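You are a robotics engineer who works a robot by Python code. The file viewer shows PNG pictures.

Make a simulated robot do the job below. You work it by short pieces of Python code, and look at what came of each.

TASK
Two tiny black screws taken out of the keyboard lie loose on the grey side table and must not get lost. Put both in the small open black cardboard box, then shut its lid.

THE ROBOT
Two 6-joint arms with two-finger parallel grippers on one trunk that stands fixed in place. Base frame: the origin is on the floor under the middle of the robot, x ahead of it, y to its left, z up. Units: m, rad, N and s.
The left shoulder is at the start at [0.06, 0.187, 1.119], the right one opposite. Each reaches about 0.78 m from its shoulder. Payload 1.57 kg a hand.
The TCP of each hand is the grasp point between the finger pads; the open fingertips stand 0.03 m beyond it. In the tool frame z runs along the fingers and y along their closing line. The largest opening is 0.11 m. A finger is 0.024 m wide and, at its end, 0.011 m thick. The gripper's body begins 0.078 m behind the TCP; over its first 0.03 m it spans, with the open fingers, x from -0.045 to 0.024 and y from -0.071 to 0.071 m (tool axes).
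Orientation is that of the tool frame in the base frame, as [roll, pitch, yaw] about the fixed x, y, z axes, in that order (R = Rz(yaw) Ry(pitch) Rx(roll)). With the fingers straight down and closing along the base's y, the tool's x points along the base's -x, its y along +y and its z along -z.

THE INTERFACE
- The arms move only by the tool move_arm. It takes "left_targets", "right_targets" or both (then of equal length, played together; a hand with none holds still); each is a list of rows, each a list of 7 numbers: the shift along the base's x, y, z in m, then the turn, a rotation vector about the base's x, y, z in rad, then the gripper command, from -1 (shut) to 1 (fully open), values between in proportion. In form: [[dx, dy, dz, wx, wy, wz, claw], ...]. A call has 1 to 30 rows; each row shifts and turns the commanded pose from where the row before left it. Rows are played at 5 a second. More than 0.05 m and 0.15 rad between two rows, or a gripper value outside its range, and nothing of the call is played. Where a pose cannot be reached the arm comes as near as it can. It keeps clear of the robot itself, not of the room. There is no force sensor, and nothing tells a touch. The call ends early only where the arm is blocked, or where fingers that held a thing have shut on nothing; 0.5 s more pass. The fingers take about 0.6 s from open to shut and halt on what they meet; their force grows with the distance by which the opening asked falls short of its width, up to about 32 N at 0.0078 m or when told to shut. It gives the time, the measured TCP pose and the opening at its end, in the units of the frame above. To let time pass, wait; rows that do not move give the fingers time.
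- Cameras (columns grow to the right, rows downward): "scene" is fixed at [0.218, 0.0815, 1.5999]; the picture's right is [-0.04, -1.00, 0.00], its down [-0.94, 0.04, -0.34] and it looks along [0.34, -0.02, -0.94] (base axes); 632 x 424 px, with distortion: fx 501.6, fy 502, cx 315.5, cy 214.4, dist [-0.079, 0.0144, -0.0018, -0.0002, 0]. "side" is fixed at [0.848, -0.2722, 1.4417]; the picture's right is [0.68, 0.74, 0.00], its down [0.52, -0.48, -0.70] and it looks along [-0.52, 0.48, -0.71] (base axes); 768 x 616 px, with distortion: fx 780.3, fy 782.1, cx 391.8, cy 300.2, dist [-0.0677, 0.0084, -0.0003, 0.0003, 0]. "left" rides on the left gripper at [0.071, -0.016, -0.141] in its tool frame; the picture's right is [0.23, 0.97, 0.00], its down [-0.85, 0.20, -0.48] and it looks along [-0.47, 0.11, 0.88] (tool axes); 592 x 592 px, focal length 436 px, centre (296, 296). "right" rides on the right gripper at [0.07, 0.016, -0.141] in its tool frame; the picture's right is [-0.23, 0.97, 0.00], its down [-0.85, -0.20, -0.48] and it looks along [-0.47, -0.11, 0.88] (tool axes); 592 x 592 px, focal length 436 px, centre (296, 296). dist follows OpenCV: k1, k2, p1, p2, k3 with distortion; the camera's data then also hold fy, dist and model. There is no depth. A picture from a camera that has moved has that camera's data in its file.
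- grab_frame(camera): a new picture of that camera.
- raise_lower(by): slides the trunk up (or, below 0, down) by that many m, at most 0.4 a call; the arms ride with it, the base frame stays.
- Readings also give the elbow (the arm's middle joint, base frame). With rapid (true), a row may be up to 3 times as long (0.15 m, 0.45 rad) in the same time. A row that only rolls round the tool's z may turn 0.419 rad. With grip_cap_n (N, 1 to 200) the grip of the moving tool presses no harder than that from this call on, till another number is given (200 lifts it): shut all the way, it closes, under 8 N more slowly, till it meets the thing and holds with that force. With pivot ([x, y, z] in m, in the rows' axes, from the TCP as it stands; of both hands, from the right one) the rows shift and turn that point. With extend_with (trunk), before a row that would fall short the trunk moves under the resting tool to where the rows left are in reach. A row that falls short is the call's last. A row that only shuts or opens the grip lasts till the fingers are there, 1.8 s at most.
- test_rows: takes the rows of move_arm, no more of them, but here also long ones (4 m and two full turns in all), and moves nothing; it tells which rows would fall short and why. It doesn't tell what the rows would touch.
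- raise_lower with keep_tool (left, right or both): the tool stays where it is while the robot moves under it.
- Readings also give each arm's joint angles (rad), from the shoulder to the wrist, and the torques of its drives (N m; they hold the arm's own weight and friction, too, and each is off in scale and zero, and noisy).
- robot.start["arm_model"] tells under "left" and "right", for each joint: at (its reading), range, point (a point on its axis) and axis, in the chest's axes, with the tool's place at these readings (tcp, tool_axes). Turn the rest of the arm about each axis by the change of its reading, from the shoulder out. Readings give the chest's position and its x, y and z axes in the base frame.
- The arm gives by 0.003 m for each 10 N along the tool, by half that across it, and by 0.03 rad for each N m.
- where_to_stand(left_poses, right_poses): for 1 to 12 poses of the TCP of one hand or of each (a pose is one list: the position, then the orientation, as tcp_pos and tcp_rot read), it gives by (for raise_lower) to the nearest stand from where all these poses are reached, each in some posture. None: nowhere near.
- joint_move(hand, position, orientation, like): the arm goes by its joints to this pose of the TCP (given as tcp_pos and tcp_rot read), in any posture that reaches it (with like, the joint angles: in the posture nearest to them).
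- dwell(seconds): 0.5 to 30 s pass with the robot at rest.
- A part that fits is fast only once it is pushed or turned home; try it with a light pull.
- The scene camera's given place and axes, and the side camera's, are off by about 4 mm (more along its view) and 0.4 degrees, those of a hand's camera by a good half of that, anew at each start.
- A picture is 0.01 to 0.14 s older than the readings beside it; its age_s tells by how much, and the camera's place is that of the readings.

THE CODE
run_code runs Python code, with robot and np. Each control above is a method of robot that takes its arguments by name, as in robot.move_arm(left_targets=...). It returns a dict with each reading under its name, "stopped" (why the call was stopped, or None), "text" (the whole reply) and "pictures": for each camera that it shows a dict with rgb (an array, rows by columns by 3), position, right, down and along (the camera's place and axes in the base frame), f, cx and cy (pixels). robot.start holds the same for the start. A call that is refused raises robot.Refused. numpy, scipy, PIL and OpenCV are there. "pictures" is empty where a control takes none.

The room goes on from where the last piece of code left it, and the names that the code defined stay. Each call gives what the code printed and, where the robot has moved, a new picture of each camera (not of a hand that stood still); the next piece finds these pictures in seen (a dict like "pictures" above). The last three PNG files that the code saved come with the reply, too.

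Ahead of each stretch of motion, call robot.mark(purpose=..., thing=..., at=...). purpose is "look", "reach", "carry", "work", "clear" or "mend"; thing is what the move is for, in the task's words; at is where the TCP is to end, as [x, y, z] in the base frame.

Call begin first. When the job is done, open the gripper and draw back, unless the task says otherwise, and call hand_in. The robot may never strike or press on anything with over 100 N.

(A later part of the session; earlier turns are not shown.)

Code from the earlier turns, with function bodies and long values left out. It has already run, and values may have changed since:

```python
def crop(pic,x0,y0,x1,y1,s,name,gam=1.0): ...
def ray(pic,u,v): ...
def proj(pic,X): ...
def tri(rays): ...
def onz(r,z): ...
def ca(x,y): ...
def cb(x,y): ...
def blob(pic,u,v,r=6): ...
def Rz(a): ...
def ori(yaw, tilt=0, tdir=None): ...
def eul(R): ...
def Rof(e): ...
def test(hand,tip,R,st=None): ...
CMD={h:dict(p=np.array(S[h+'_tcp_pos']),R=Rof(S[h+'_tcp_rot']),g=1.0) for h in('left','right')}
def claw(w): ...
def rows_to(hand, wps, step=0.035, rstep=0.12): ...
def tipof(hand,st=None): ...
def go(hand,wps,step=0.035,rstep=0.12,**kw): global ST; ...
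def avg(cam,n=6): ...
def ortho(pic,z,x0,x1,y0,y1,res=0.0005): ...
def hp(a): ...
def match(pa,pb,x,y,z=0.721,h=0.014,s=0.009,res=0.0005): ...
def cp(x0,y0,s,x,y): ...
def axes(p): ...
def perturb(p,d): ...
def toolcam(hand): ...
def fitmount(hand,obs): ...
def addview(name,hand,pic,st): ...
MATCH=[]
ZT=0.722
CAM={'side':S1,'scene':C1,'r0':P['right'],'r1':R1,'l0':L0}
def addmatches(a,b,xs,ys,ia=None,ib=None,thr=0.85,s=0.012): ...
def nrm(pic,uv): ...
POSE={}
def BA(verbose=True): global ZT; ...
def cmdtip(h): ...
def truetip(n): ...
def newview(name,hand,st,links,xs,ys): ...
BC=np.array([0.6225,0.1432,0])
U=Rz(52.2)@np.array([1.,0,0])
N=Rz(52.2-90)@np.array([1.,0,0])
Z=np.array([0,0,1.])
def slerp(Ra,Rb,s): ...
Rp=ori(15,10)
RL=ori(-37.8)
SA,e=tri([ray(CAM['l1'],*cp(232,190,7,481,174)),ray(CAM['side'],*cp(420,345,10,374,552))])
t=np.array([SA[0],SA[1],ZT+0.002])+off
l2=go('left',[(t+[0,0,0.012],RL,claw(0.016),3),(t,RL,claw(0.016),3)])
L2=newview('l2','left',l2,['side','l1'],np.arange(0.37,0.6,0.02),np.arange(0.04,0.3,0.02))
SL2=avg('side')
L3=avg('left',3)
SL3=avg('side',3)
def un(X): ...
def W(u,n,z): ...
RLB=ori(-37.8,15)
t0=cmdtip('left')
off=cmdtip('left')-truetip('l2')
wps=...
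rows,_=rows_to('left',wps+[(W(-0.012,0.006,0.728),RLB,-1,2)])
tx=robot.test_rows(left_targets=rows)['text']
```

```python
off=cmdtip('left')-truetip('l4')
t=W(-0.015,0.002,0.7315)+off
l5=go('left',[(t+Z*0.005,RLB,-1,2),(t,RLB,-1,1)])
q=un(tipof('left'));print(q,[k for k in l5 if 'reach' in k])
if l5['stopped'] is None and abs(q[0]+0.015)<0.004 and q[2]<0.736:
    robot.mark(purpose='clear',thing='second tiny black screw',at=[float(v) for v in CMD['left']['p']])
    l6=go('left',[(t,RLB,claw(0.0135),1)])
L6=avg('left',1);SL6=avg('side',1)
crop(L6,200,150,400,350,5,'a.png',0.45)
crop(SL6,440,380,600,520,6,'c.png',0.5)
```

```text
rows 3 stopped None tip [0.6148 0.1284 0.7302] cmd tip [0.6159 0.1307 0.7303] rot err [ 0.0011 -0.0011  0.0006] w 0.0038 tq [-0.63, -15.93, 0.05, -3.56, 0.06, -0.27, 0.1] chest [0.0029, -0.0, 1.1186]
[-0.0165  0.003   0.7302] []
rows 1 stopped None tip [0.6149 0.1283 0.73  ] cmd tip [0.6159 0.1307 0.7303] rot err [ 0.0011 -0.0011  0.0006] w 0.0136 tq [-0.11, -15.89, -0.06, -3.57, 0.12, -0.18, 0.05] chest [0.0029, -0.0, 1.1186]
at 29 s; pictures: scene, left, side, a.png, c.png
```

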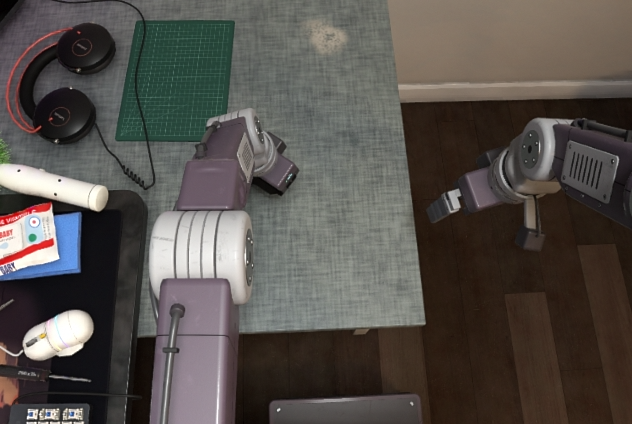

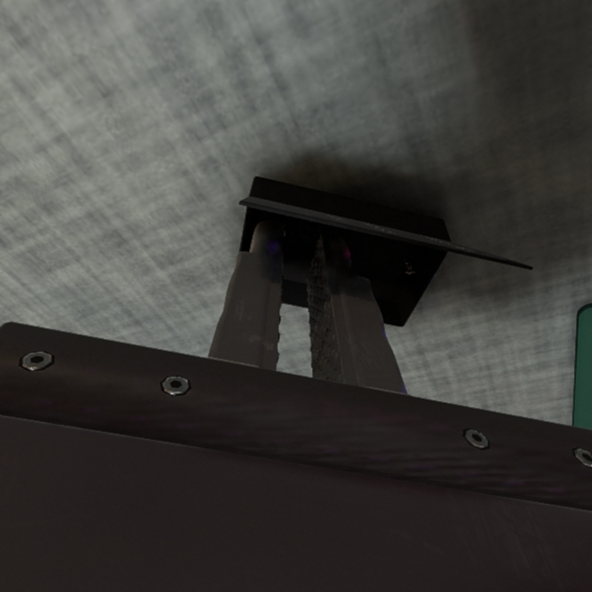

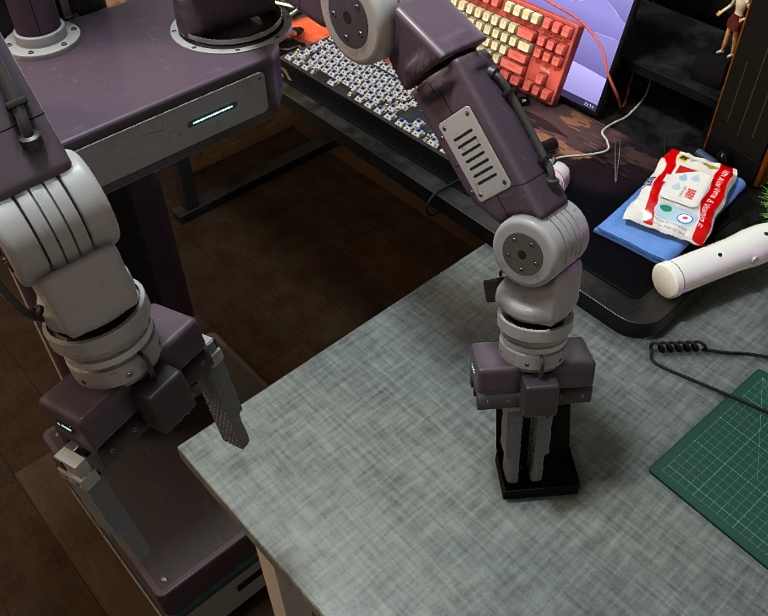

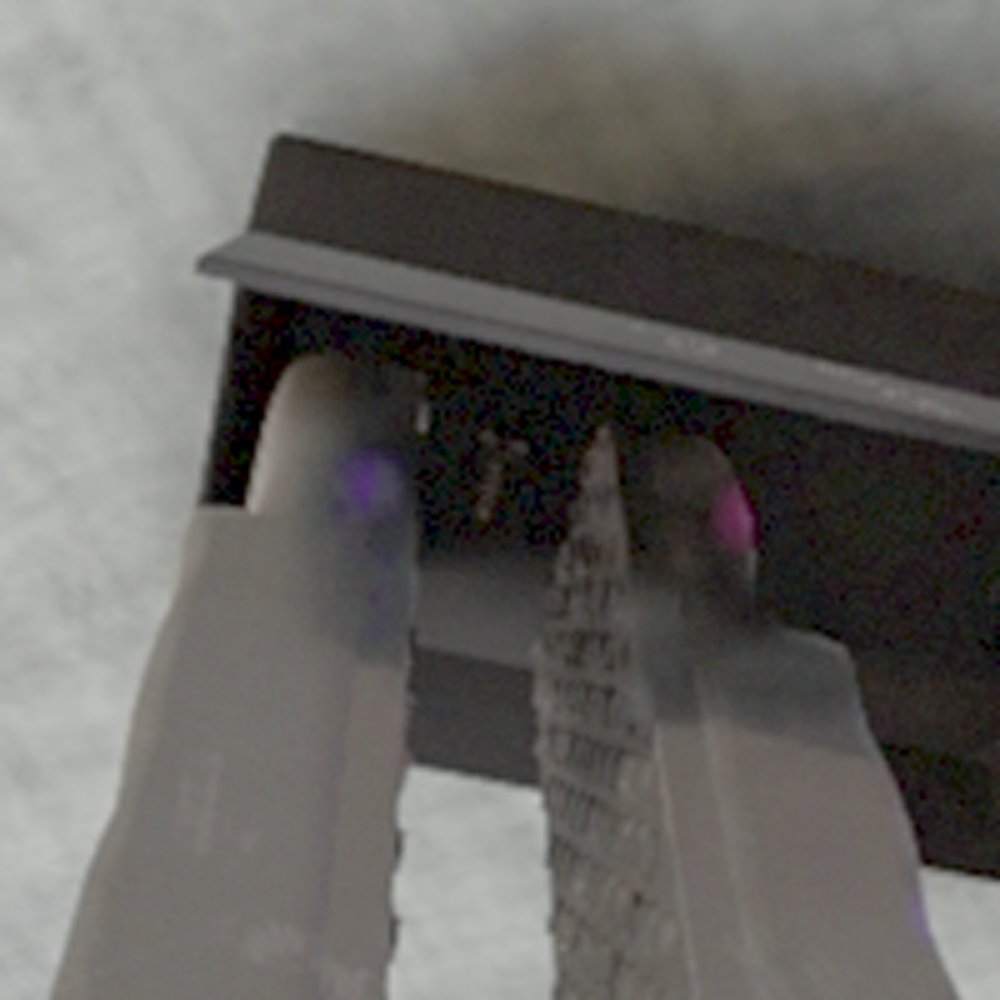

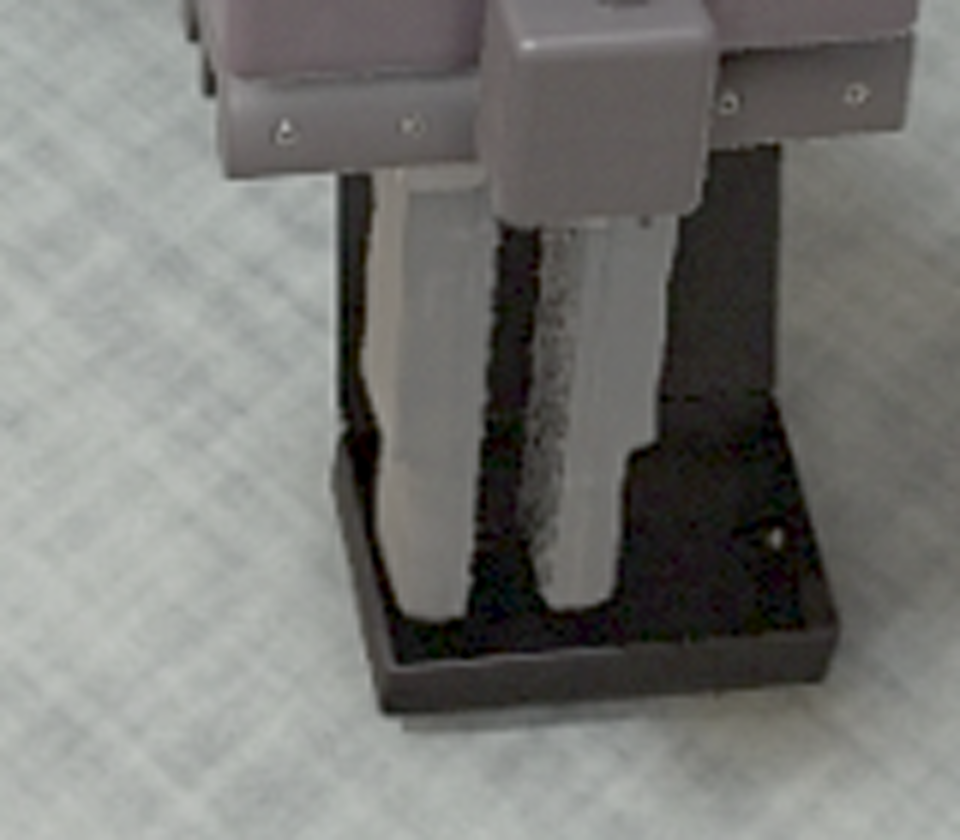

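```python
g=claw(0.0135);O=lambda t:ori(-37.8,t)
off=np.array([0.001,0.001,-0.0007])
wps=[(W(-0.015,0.001,0.745)+off,O(15),g,1),(W(-0.013,-0.003,0.768)+off,O(16),g,1),(W(-0.01,-0.013,0.792)+off,O(19),g,1),(W(-0.006,-0.035,0.806)+off,O(23),g,1),(W(-0.002,-0.06,0.804)+off,O(27),g,1),(W(0,-0.076,0.79)+off,O(30),g,1),(W(0,-0.074,0.775)+off,O(30),g,1),(W(0,-0.066,0.766)+off,O(30),g,1)]
rows,_=rows_to('left',wps)
tx=robot.test_rows(left_targets=rows)['text'];print(tx)
if tx.startswith('every'):
    robot.mark(purpose='reach',thing='lid of the small black cardboard box',at=[float(v) for v in wps[-1][0]-O(30)[:,2]*0.03])
    l7=go('left',wps);print(un(tipof('left')))
    L7=avg('left',3);SL7=avg('side',3)
    crop(SL7,440,380,600,520,6,'c.png',0.5)
```

```text
every row is in reach
rows 8 stopped None tip [0.5699 0.1823 0.7658] cmd tip [0.5713 0.1847 0.7653] rot err [-0.0032 -0.0018  0.0013] w 0.0136 tq [-0.13, -14.64, 0.0, -2.24, 0.25, 0.34, 0.01] chest [0.0026, 0.0003, 1.1186]
[-0.0013 -0.0655  0.7658]
at 35 s; pictures: scene, left, side, c.png
```

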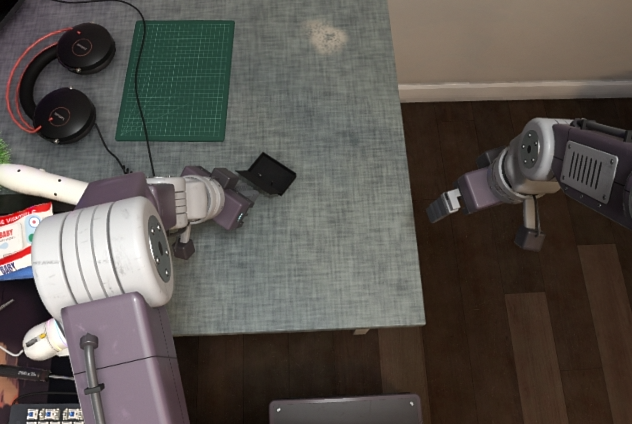

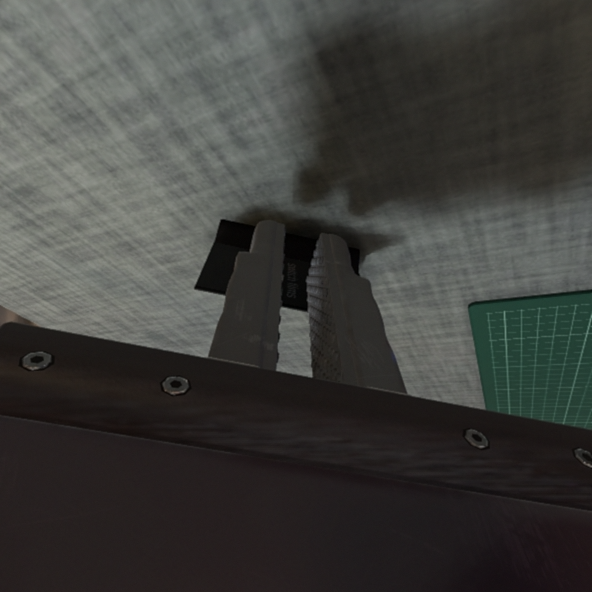

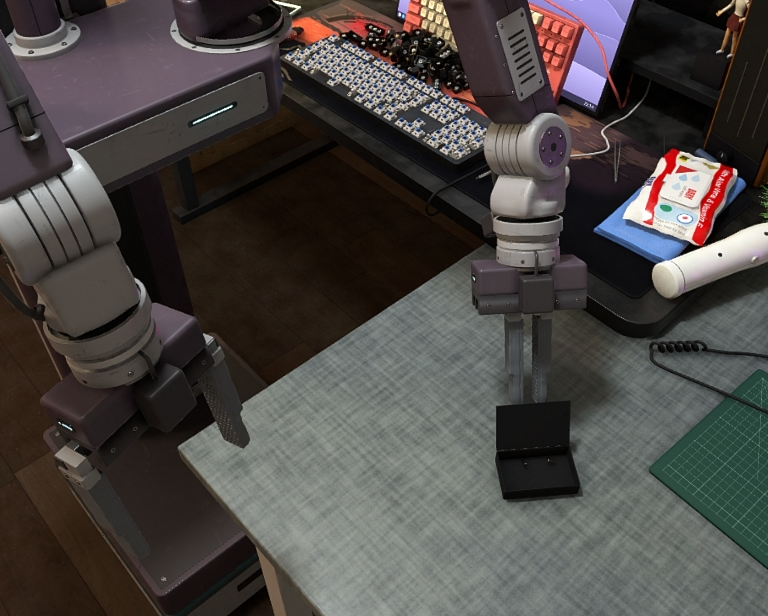

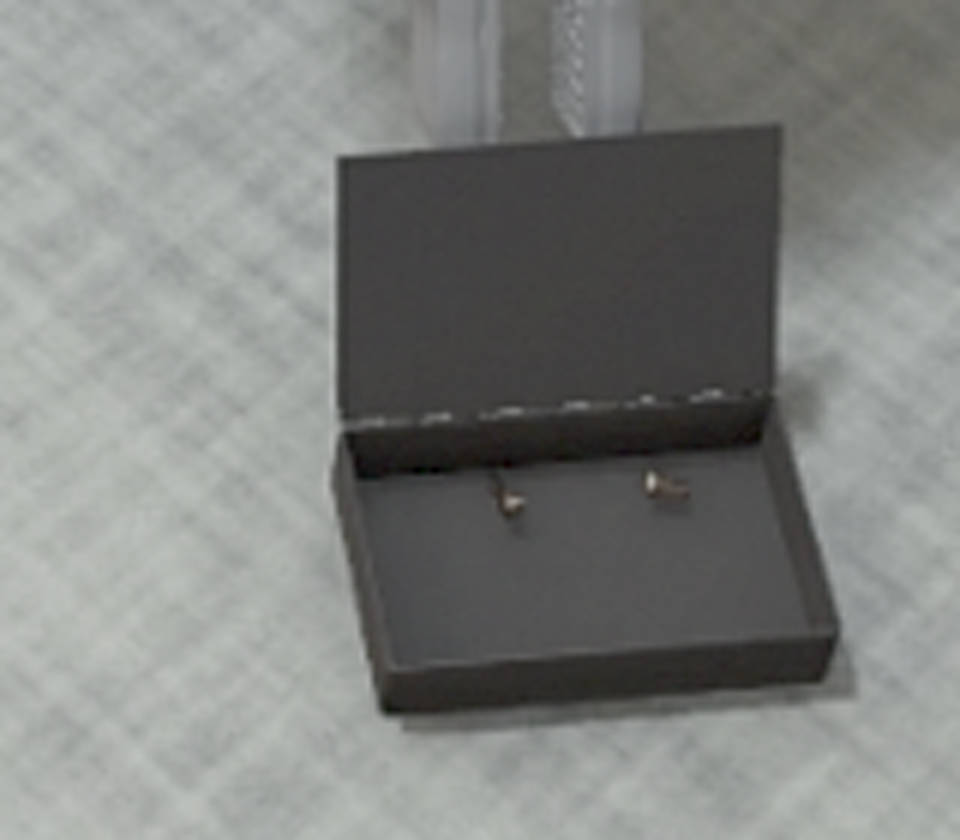

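```python
HN,HZ=-0.0245,0.7385
def lidwp(th,phi,r=0.041):
    a=np.radians(th);f=np.radians(phi)
    n=HN+r*np.cos(a)-0.0015*np.sin(a)-0.012*np.cos(f);z=HZ+r*np.sin(a)+0.0015*np.cos(a)-0.012*np.sin(f)
    return (W(0,n,z)+off,O(phi),g,1)
wps=[lidwp(th,ph) for th,ph in((121,30),(113,29),(104,28),(95,26.5),(86,25),(77,23.5),(68,22))]
robot.mark(purpose='work',thing='lid of the small black cardboard box',at=[float(v) for v in wps[-1][0]-wps[-1][1][:,2]*0.03])
l8=go('left',wps);print(un(tipof('left')))
L8=avg('left',2);SL8=avg('side',2)
crop(SL8,440,380,600,520,6,'c.png',0.5)
crop(L8,150,120,450,370,3,'a.png',0.55)
```

```text
rows 7 stopped None tip [0.6046 0.1566 0.7728] cmd tip [0.6064 0.1575 0.7719] rot err [-0.0039  0.0004 -0.0012] w 0.0136 tq [-0.5, -15.28, 0.15, -3.16, 0.25, -0.16, 0.0] chest [0.003, -0.0001, 1.1186]
[-0.0004 -0.0224  0.7728]
at 37 s; pictures: scene, left, side, c.png, a.png
```

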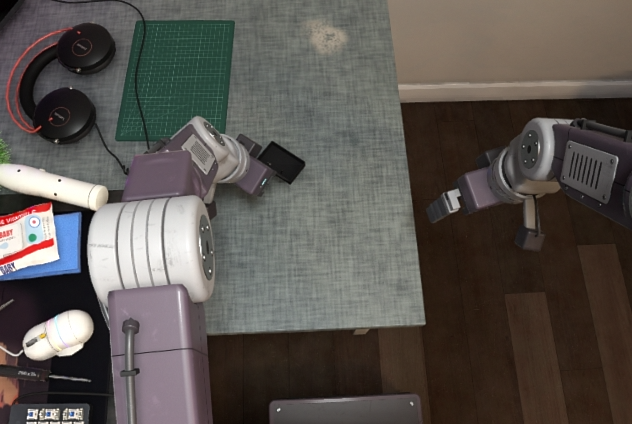

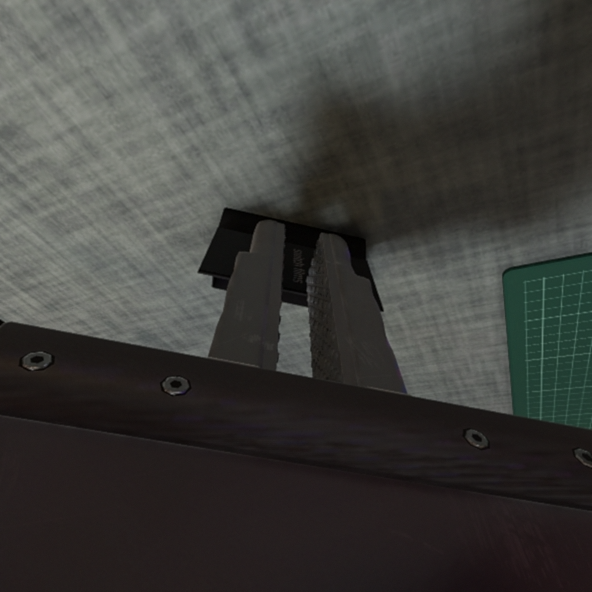

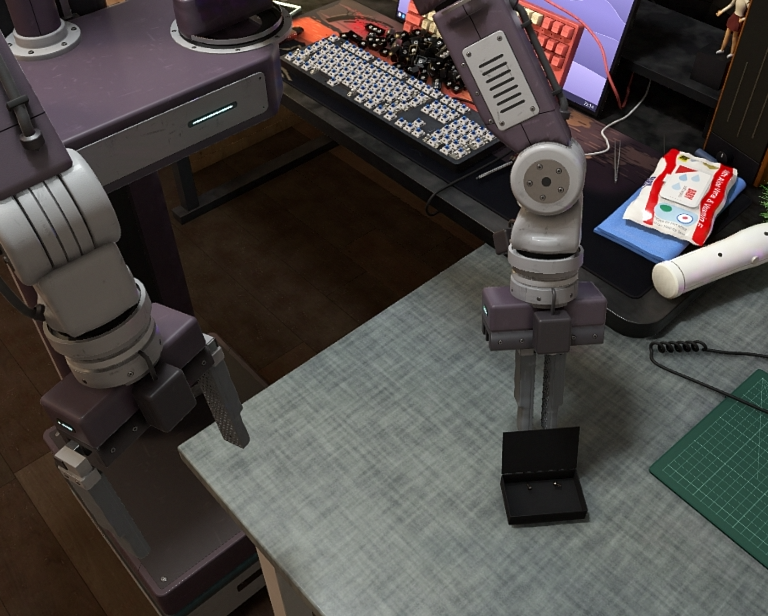

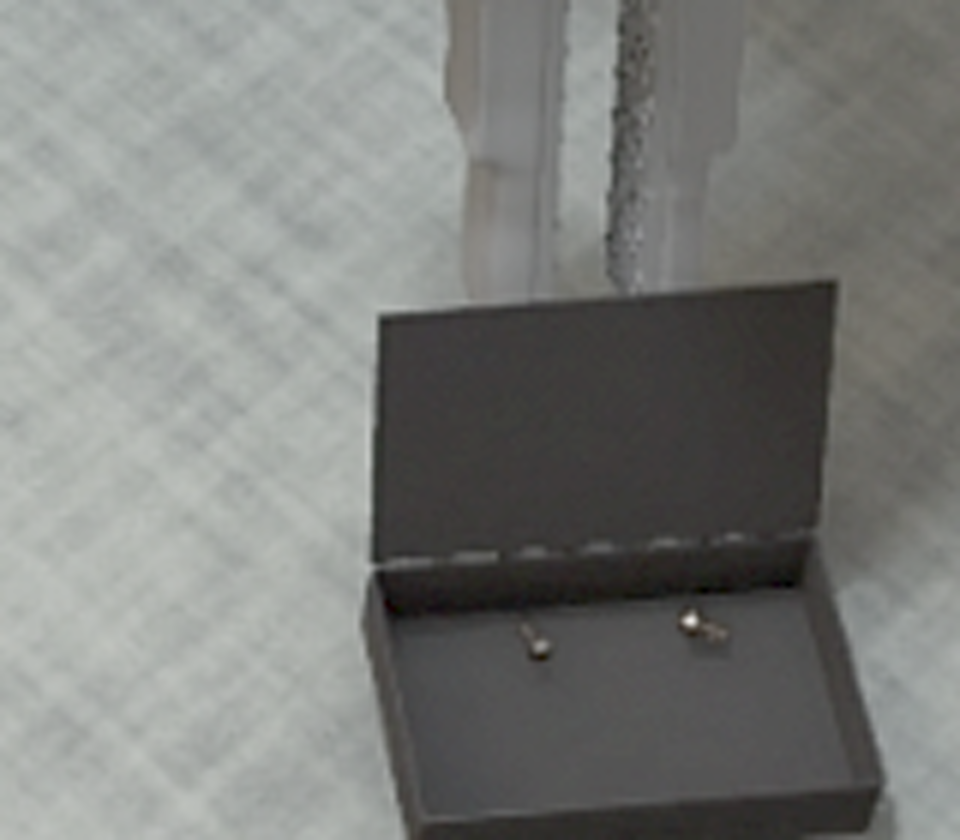

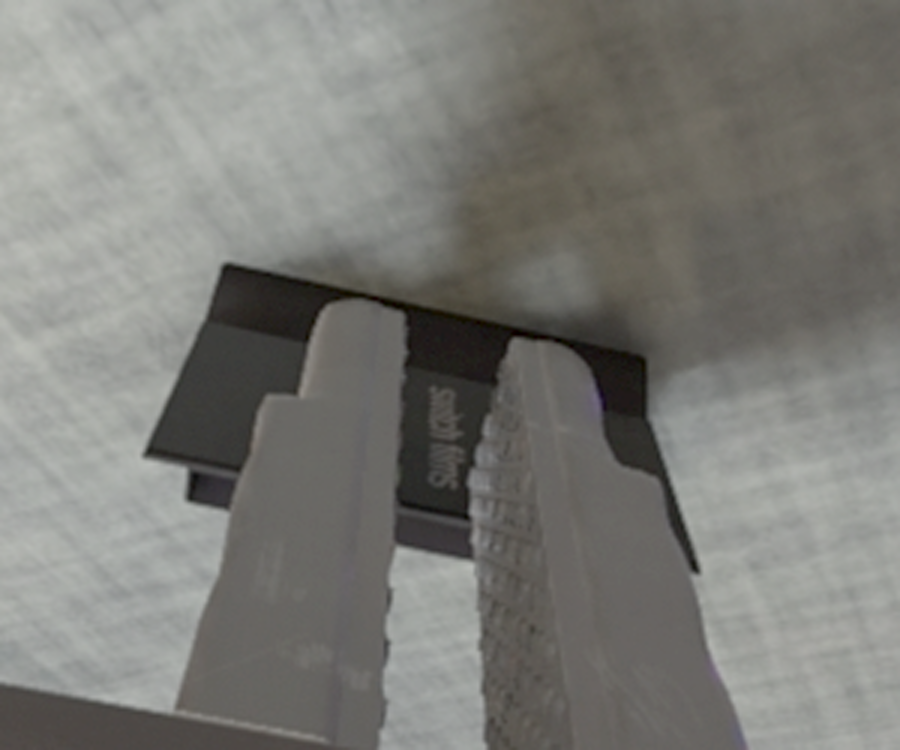

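```python
L8=newview('l8','left',l8,['side','l4'],np.arange(0.45,0.74,0.02),np.arange(0.0,0.32,0.02))
SL8=avg('side');C8=avg('scene',3)
print(un(truetip('l8')))
for k,a,b in(('lidL',(378,315),(144,457)),('lidR',(837,279),(701,574)),('hingeL',(371,568),(207,320)),('hingeR',(819,533),(648,419))):
    X,e=tri([ray(CAM['side'],*ca(*a)),ray(CAM['l8'],*cp(150,120,3,*b))]);print(k,un(X),e)
crop(SL8,470,410,610,540,7,'c.png',0.5)
for uv in((226,262),(646,357)): print(un(onz(ray(CAM['l8'],*cp(150,120,3,*uv)),ZT)))
```

```text
side l8 40
l4 l8 27
table 0.7214366882857883 pad [ 0.0009 -0.0004]
r0 tip [ 0.4739 -0.1457  0.9271] above table 0.2056 +- 0.0006 z axis [-0.0012 -0.0004 -1.    ]
r1 tip [ 0.5003 -0.0517  0.7752] above table 0.0538 +- 0.0003 z axis [ 0.0032  0.0002 -1.    ]
l0 tip [0.4177 0.2546 1.0212] above table 0.2997 +- 0.0007 z axis [-0.0024  0.0012 -1.    ]
r2 tip [ 0.5027 -0.0526  0.7237] above table 0.0023 +- 0.0003 z axis [-0.0024 -0.0016 -1.    ]
r4 tip [0.6247 0.1455 0.759 ] above table 0.0376 +- 0.0005 z axis [ 0.3371  0.4289 -0.8381]
r5 tip [0.6264 0.1472 0.7452] above table 0.0238 +- 0.0005 z axis [ 0.3332  0.4316 -0.8383]
l1 tip [0.5009 0.1479 0.772 ] above table 0.0505 +- 0.0004 z axis [-0.0018  0.0028 -1.    ]
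l2 tip [0.4971 0.1524 0.722 ] above table 0.0006 +- 0.0003 z axis [ 0.0045  0.0023 -1.    ]
l4 tip [0.6153 0.1319 0.7557] above table 0.0342 +- 0.0004 z axis [ 0.2069 -0.1574 -0.9656]
l8 tip [0.6046 0.1561 0.7729] above table 0.0515 +- 0.0003 z axis [ 0.2972 -0.2327 -0.926 ]
[-0.0008 -0.022   0.7729]
lidL [-0.0389 -0.0136  0.7867] [0.0001, 0.0001]
lidR [ 0.0407 -0.0137  0.7868] [0.0001, 0.0001]
hingeL [-0.0386  0.0055  0.7378] [0.0001, 0.0001]
hingeR [0.0408 0.0058 0.7378] [0.0003, 0.0003]
[-0.0383  0.0061  0.7214]
[0.0404 0.0059 0.7214]
at 37 s; pictures: c.png
```

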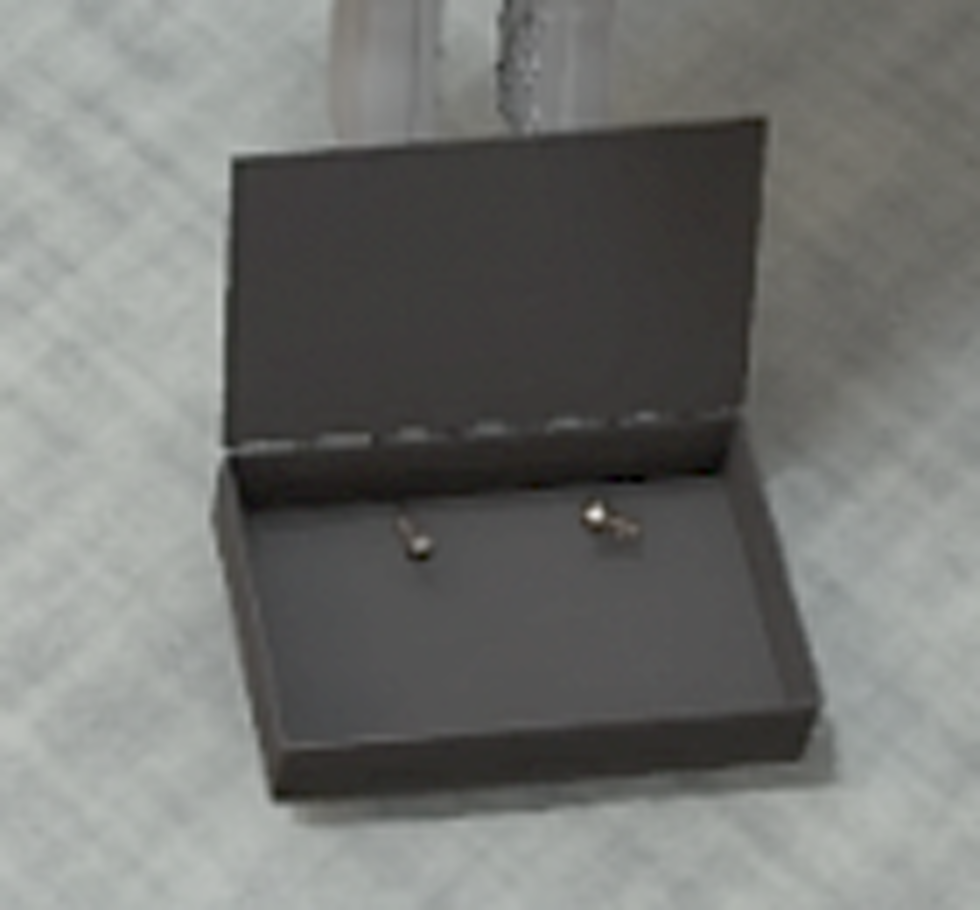

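```python
for uv in((277,744),(823,702)): print(un(onz(ray(CAM['side'],*cp(470,410,7,*uv)),0.7378)))
for uv in((272,802),(809,760)): print(un(onz(ray(CAM['side'],*cp(470,410,7,*uv)),ZT)))
RH=ori(52.2,42);NW=0.0548;gw=claw(0.016)
print(tipof('right'),cmdtip('right'))
wpsR=[(W(-0.06,NW+0.003,0.80),slerp(Rp,RH,0.93),claw(0.02),8),(W(-0.02,NW,0.757),RH,gw,3)]
for extra in ([],[(W(-0.008,NW+0.002,0.731),RH,gw,2)],[(W(-0.010,NW,0.734),RH,gw,2),(W(-0.010,NW-0.03,0.734),RH,-1,3)]):
    rows,_=rows_to('right',wpsR+extra)
    print(robot.test_rows(right_targets=rows)['text'])
```

```text
[-0.0396  0.0539  0.7378]
[0.0404 0.0547 0.7378]
[-0.0386  0.0543  0.7214]
[0.0413 0.055  0.7214]
[ 0.4911 -0.1685  0.8799] [ 0.49 -0.17  0.88]
every row is in reach
right hand would fall short: row 13 (row 13: the arm is stretched; short by 0.003 m and 0.0 rad; the last pose is in reach with the trunk moved by -0.05 m; with extend_with the robot looks for a place from which the rows are in reach)
every row is in reach
at 37 s; pictures: scene, side
```

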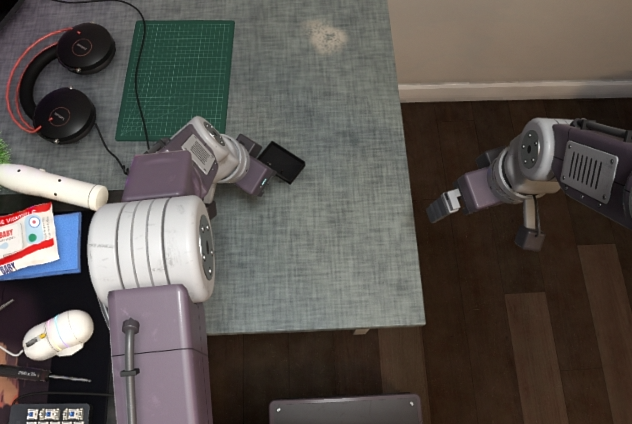

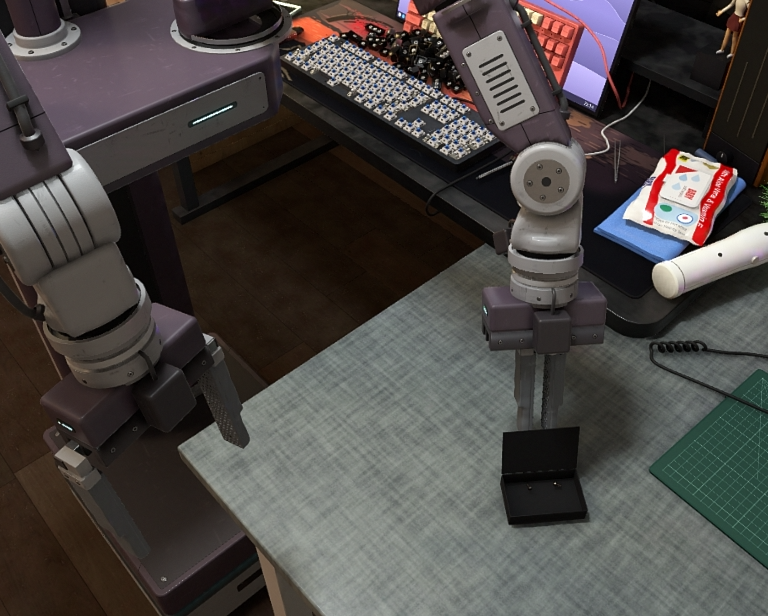

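```python
RH=ori(52.2,45);NW=0.054
wpsR=[(W(-0.06,NW+0.003,0.80),slerp(Rp,RH,0.93),claw(0.02),8),(W(-0.02,NW,0.756),RH,gw,3)]
rows,_=rows_to('right',wpsR+[(W(-0.009,NW+0.001,0.732),RH,gw,2),(W(-0.009,NW-0.03,0.732),RH,-1,3)])
tx=robot.test_rows(right_targets=rows)['text'];print(tx,np.linalg.norm(np.array(rows)[:,:3],axis=1).max())
if tx.startswith('every'):
    robot.mark(purpose='reach',thing='small black cardboard box',at=[float(v) for v in W(-0.011,NW,0.7345)-RH[:,2]*0.03])
    r9=go('right',wpsR);print([k for k in r9 if 'reach' in k],un(tipof('right')))
    R9=newview('r9','right',r9,['side','r5'],np.arange(0.5,0.78,0.02),np.arange(-0.08,0.26,0.02))
    print(un(truetip('r9')))
    S9=avg('side',3)
    crop(S9,470,410,610,540,7,'c.png',0.5)
    crop(R9,170,90,470,360,3,'a.png',0.55)
```

```text
every row is in reach 0.03403058891836122
rows 11 stopped None tip [0.6507 0.097  0.7536] cmd tip [0.6529 0.0943 0.756 ] rot err [0.0033 0.0016 0.0018] w 0.0706 tq [1.31, -11.21, -0.1, -5.35, 0.5, 0.03, 0.11] chest [0.0028, -0.0, 1.1182]
[] [-0.0192  0.0507  0.7536]
side r9 22
r5 r9 7
table 0.7215588036057901 pad [ 0.0009 -0.0004]
r0 tip [ 0.4739 -0.1457  0.9271] above table 0.2056 +- 0.0006 z axis [-0.0009  0.0002 -1.    ]
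r1 tip [ 0.5003 -0.0516  0.7754] above table 0.0538 +- 0.0003 z axis [ 0.0035  0.0006 -1.    ]
l0 tip [0.4176 0.2545 1.0211] above table 0.2996 +- 0.0007 z axis [-0.0025  0.0012 -1.    ]
r2 tip [ 0.5027 -0.0526  0.7238] above table 0.0023 +- 0.0003 z axis [-0.0022 -0.0013 -1.    ]
r4 tip [0.6248 0.1456 0.759 ] above table 0.0374 +- 0.0005 z axis [ 0.3371  0.4292 -0.8379]
r5 tip [0.6265 0.1473 0.7452] above table 0.0236 +- 0.0005 z axis [ 0.3333  0.4318 -0.8381]
l1 tip [0.5009 0.1479 0.772 ] above table 0.0505 +- 0.0004 z axis [-0.0018  0.0027 -1.    ]
l2 tip [0.497  0.1524 0.7221] above table 0.0005 +- 0.0003 z axis [ 0.0044  0.0023 -1.    ]
l4 tip [0.6152 0.132  0.7557] above table 0.0342 +- 0.0004 z axis [ 0.2069 -0.1574 -0.9656]
l8 tip [0.6045 0.1561 0.773 ] above table 0.0514 +- 0.0003 z axis [ 0.2972 -0.2327 -0.926 ]
r9 tip [0.6512 0.0965 0.7531] above table 0.0315 +- 0.0004 z axis [ 0.4325  0.5594 -0.7071]
[-0.0193  0.0512  0.7531]
at 43 s; pictures: scene, right, side, c.png, a.png
```

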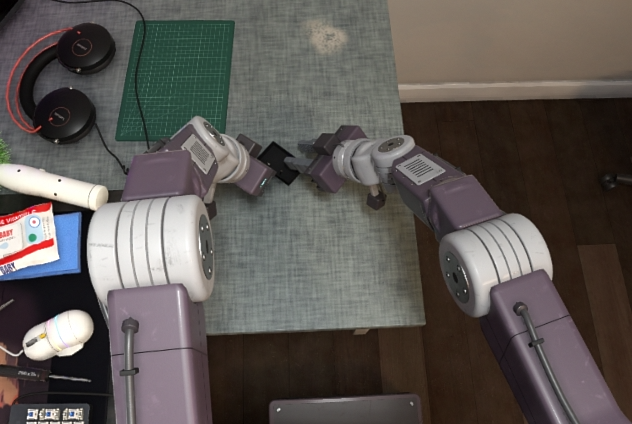

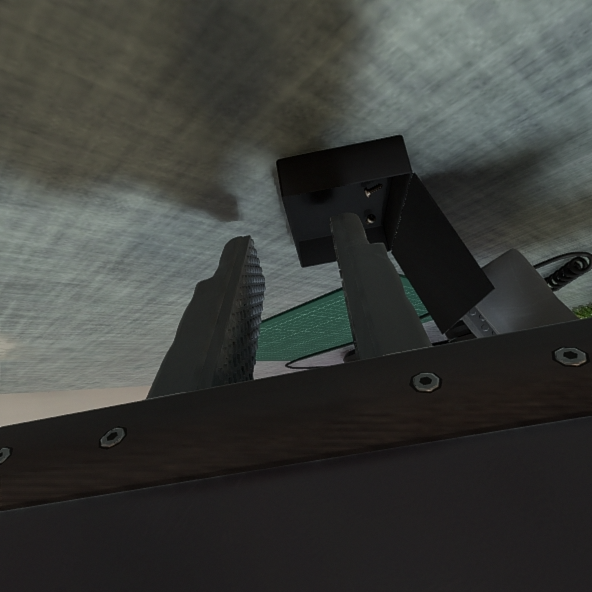

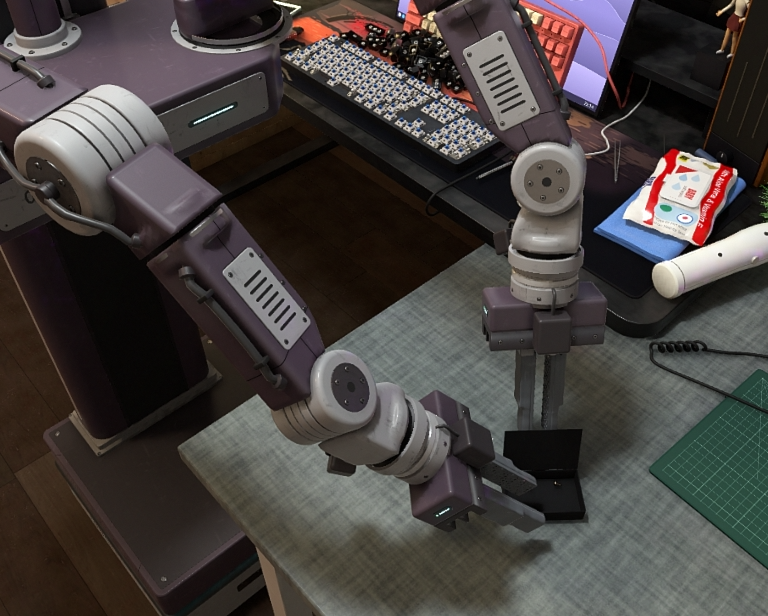

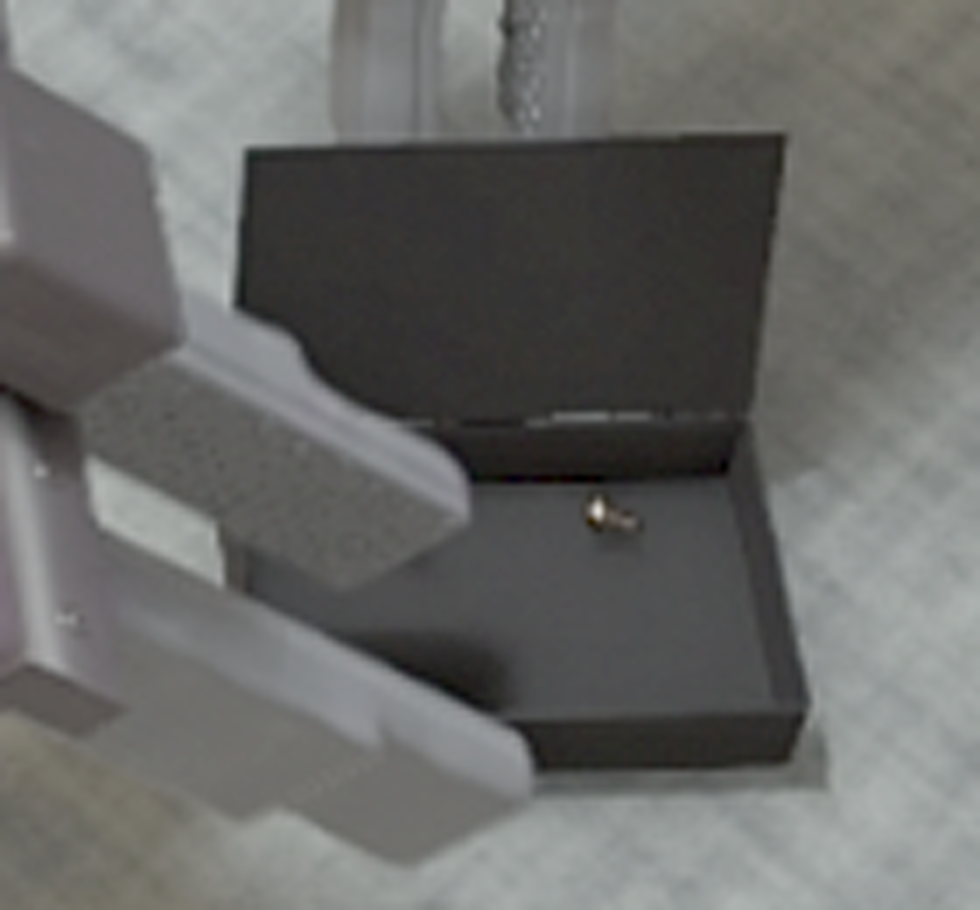

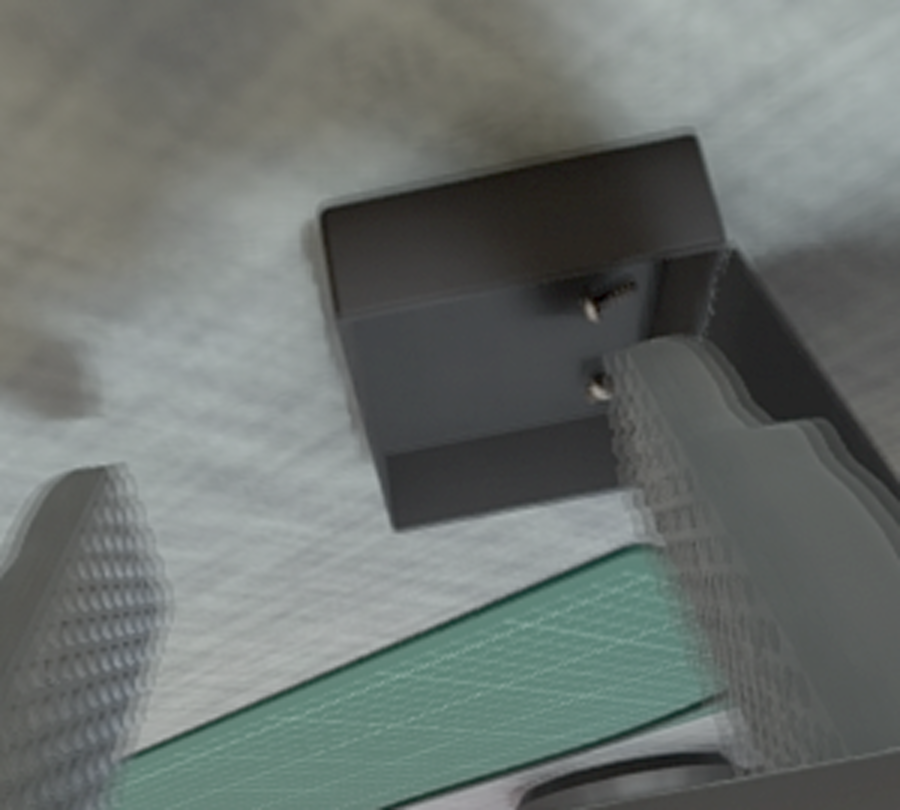

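```python
f=robot.grab_frame(camera='right');print({k:v for k,v in f.items() if k not in('pictures',)})
MATCH[:]=[m for m in MATCH if m[1]!='r9']
st=f if 'right_tcp_pos' in f else r9
R9=newview('r9','right',st,['side','r5'],np.arange(0.5,0.78,0.02),np.arange(-0.08,0.26,0.02))
print(un(truetip('r9')))
S9=avg('side',3)
crop(S9,470,410,610,540,7,'c.png',0.5)
crop(R9,220,110,520,380,3,'a.png',0.55)
```

```text
{'stopped': None, 'text': 'taken', 'taken': ''}
side r9 12
r5 r9 4
table 0.7215128788746483 pad [ 0.0009 -0.0004]
r0 tip [ 0.474  -0.1457  0.9271] above table 0.2056 +- 0.0006 z axis [-0.0008  0.0006 -1.    ]
r1 tip [ 0.5003 -0.0516  0.7753] above table 0.0538 +- 0.0003 z axis [ 0.0037  0.0008 -1.    ]
l0 tip [0.4176 0.2545 1.0211] above table 0.2996 +- 0.0007 z axis [-0.0025  0.0011 -1.    ]
r2 tip [ 0.5027 -0.0526  0.7238] above table 0.0023 +- 0.0003 z axis [-0.0021 -0.0012 -1.    ]
r4 tip [0.6247 0.1456 0.759 ] above table 0.0375 +- 0.0005 z axis [ 0.3366  0.4294 -0.838 ]
r5 tip [0.6264 0.1473 0.7452] above table 0.0237 +- 0.0005 z axis [ 0.3324  0.4324 -0.8382]
l1 tip [0.5009 0.1479 0.772 ] above table 0.0505 +- 0.0004 z axis [-0.0018  0.0027 -1.    ]
l2 tip [0.4971 0.1524 0.722 ] above table 0.0005 +- 0.0003 z axis [ 0.0044  0.0023 -1.    ]
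l4 tip [0.6152 0.132  0.7557] above table 0.0342 +- 0.0004 z axis [ 0.2069 -0.1574 -0.9656]
l8 tip [0.6045 0.1561 0.7729] above table 0.0514 +- 0.0003 z axis [ 0.2973 -0.2326 -0.926 ]
r9 tip [0.6511 0.0965 0.7532] above table 0.0317 +- 0.0004 z axis [ 0.4345  0.5577 -0.7072]
[-0.0193  0.0512  0.7532]
at 43 s; pictures: c.png, a.png
```

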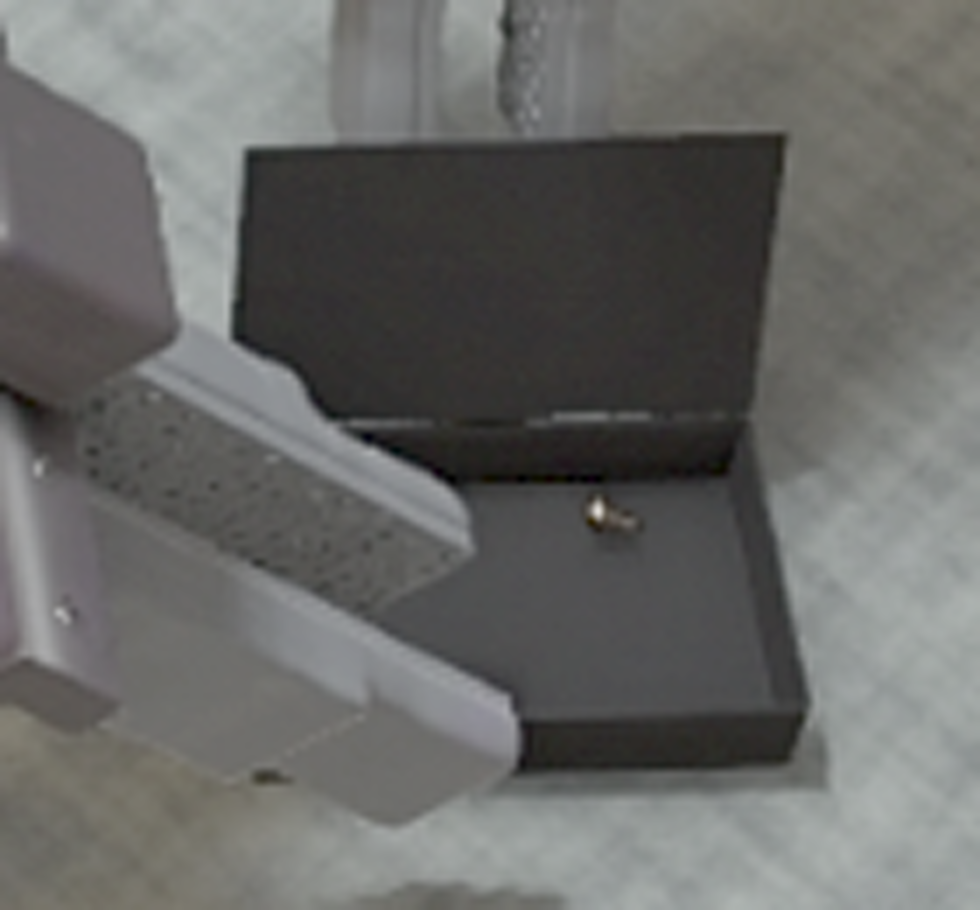

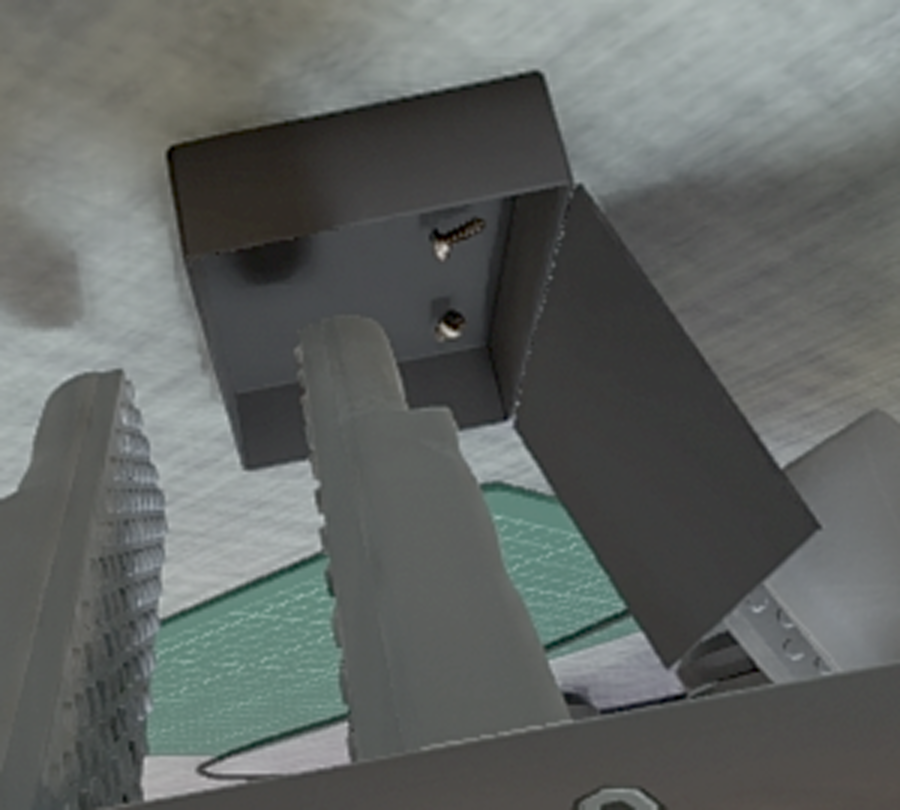

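```python
c=lambda x,y:cp(220,110,3,x,y)
Q={}
for k,uv in dict(frontL=(186,256),frontR=(245,469),hingeL=(572,184),hingeR=(510,420)).items():
    Q[k]=un(onz(ray(CAM['r9'],*c(*uv)),0.7378));print(k,Q[k])
for uv in((168,147),(541,70)): print('foot',un(onz(ray(CAM['r9'],*c(*uv)),ZT)))
for k,a,b in(('lidL',(246,149),(821,526)),('lidR',(787,132),(672,668)),('frontR',(809,708),(245,469))):
    X,e=tri([ray(CAM['side'],*cp(470,410,7,*a)),ray(CAM['r9'],*c(*b))]);print(k,un(X),e)
for uv in((440,243),(450,325)): print('screw',un(onz(ray(CAM['r9'],*c(*uv)),0.725)))
print(un(cmdtip('right')))
```

```text
frontL [-0.0401  0.0507  0.7378]
frontR [0.0389 0.0555 0.7378]
hingeL [-0.0356  0.0014  0.7378]
hingeR [0.0429 0.0062 0.7378]
foot [-0.04    0.0506  0.7215]
foot [-0.037   0.0016  0.7215]
lidL [-0.0368 -0.0145  0.7877] [0.0002, 0.0002]
lidR [ 0.0424 -0.01    0.7881] [0.0001, 0.0001]
frontR [0.0381 0.0554 0.7381] [0.0, 0.0]
screw [-0.0047  0.0159  0.725 ]
screw [0.0248 0.0145 0.725 ]
[-0.02   0.054  0.756]
at 43 s; pictures: none, as the robot has not moved
```

```python
offR=cmdtip('right')-truetip('r9')
t=W(-0.011,0.0517,0.7345)+offR
wps=[(t-U*0.002+Z*0.005,RH,gw,2),(t,RH,gw,2)]
rows,_=rows_to('right',wps)
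tx=robot.test_rows(right_targets=rows)['text'];print(tx)
if tx.startswith('every'):
    r10=go('right',wps);q=un(tipof('right'));print(q,[k for k in r10 if 'reach' in k])
    if abs(q[1]-0.0517)<0.004 and q[2]<0.7375:
        r11=go('right',[(t,RH,-1,1)])
R11=avg('right',2);S11=avg('side',2)
crop(S11,470,410,610,540,7,'c.png',0.5)
crop(R11,220,110,520,380,3,'a.png',0.55)
```

```text
every row is in reach
rows 4 stopped None tip [0.6573 0.1022 0.7342] cmd tip [0.6584 0.1006 0.7373] rot err [ 0.0057  0.0014 -0.0048] w 0.0169 tq [1.49, -11.45, -0.13, -5.41, 0.54, -0.01, 0.08] chest [0.0029, 0.0001, 1.1182]
[-0.0111  0.0526  0.7342] []
rows 1 stopped None tip [0.6576 0.1022 0.7356] cmd tip [0.6584 0.1006 0.7373] rot err [ 0.0015 -0.0007 -0.003 ] w 0.0022 tq [1.77, -10.49, -0.02, -5.14, 0.37, -0.09, 0.21] chest [0.0027, -0.0, 1.1182]
at 47 s; pictures: scene, right, side, c.png, a.png
```

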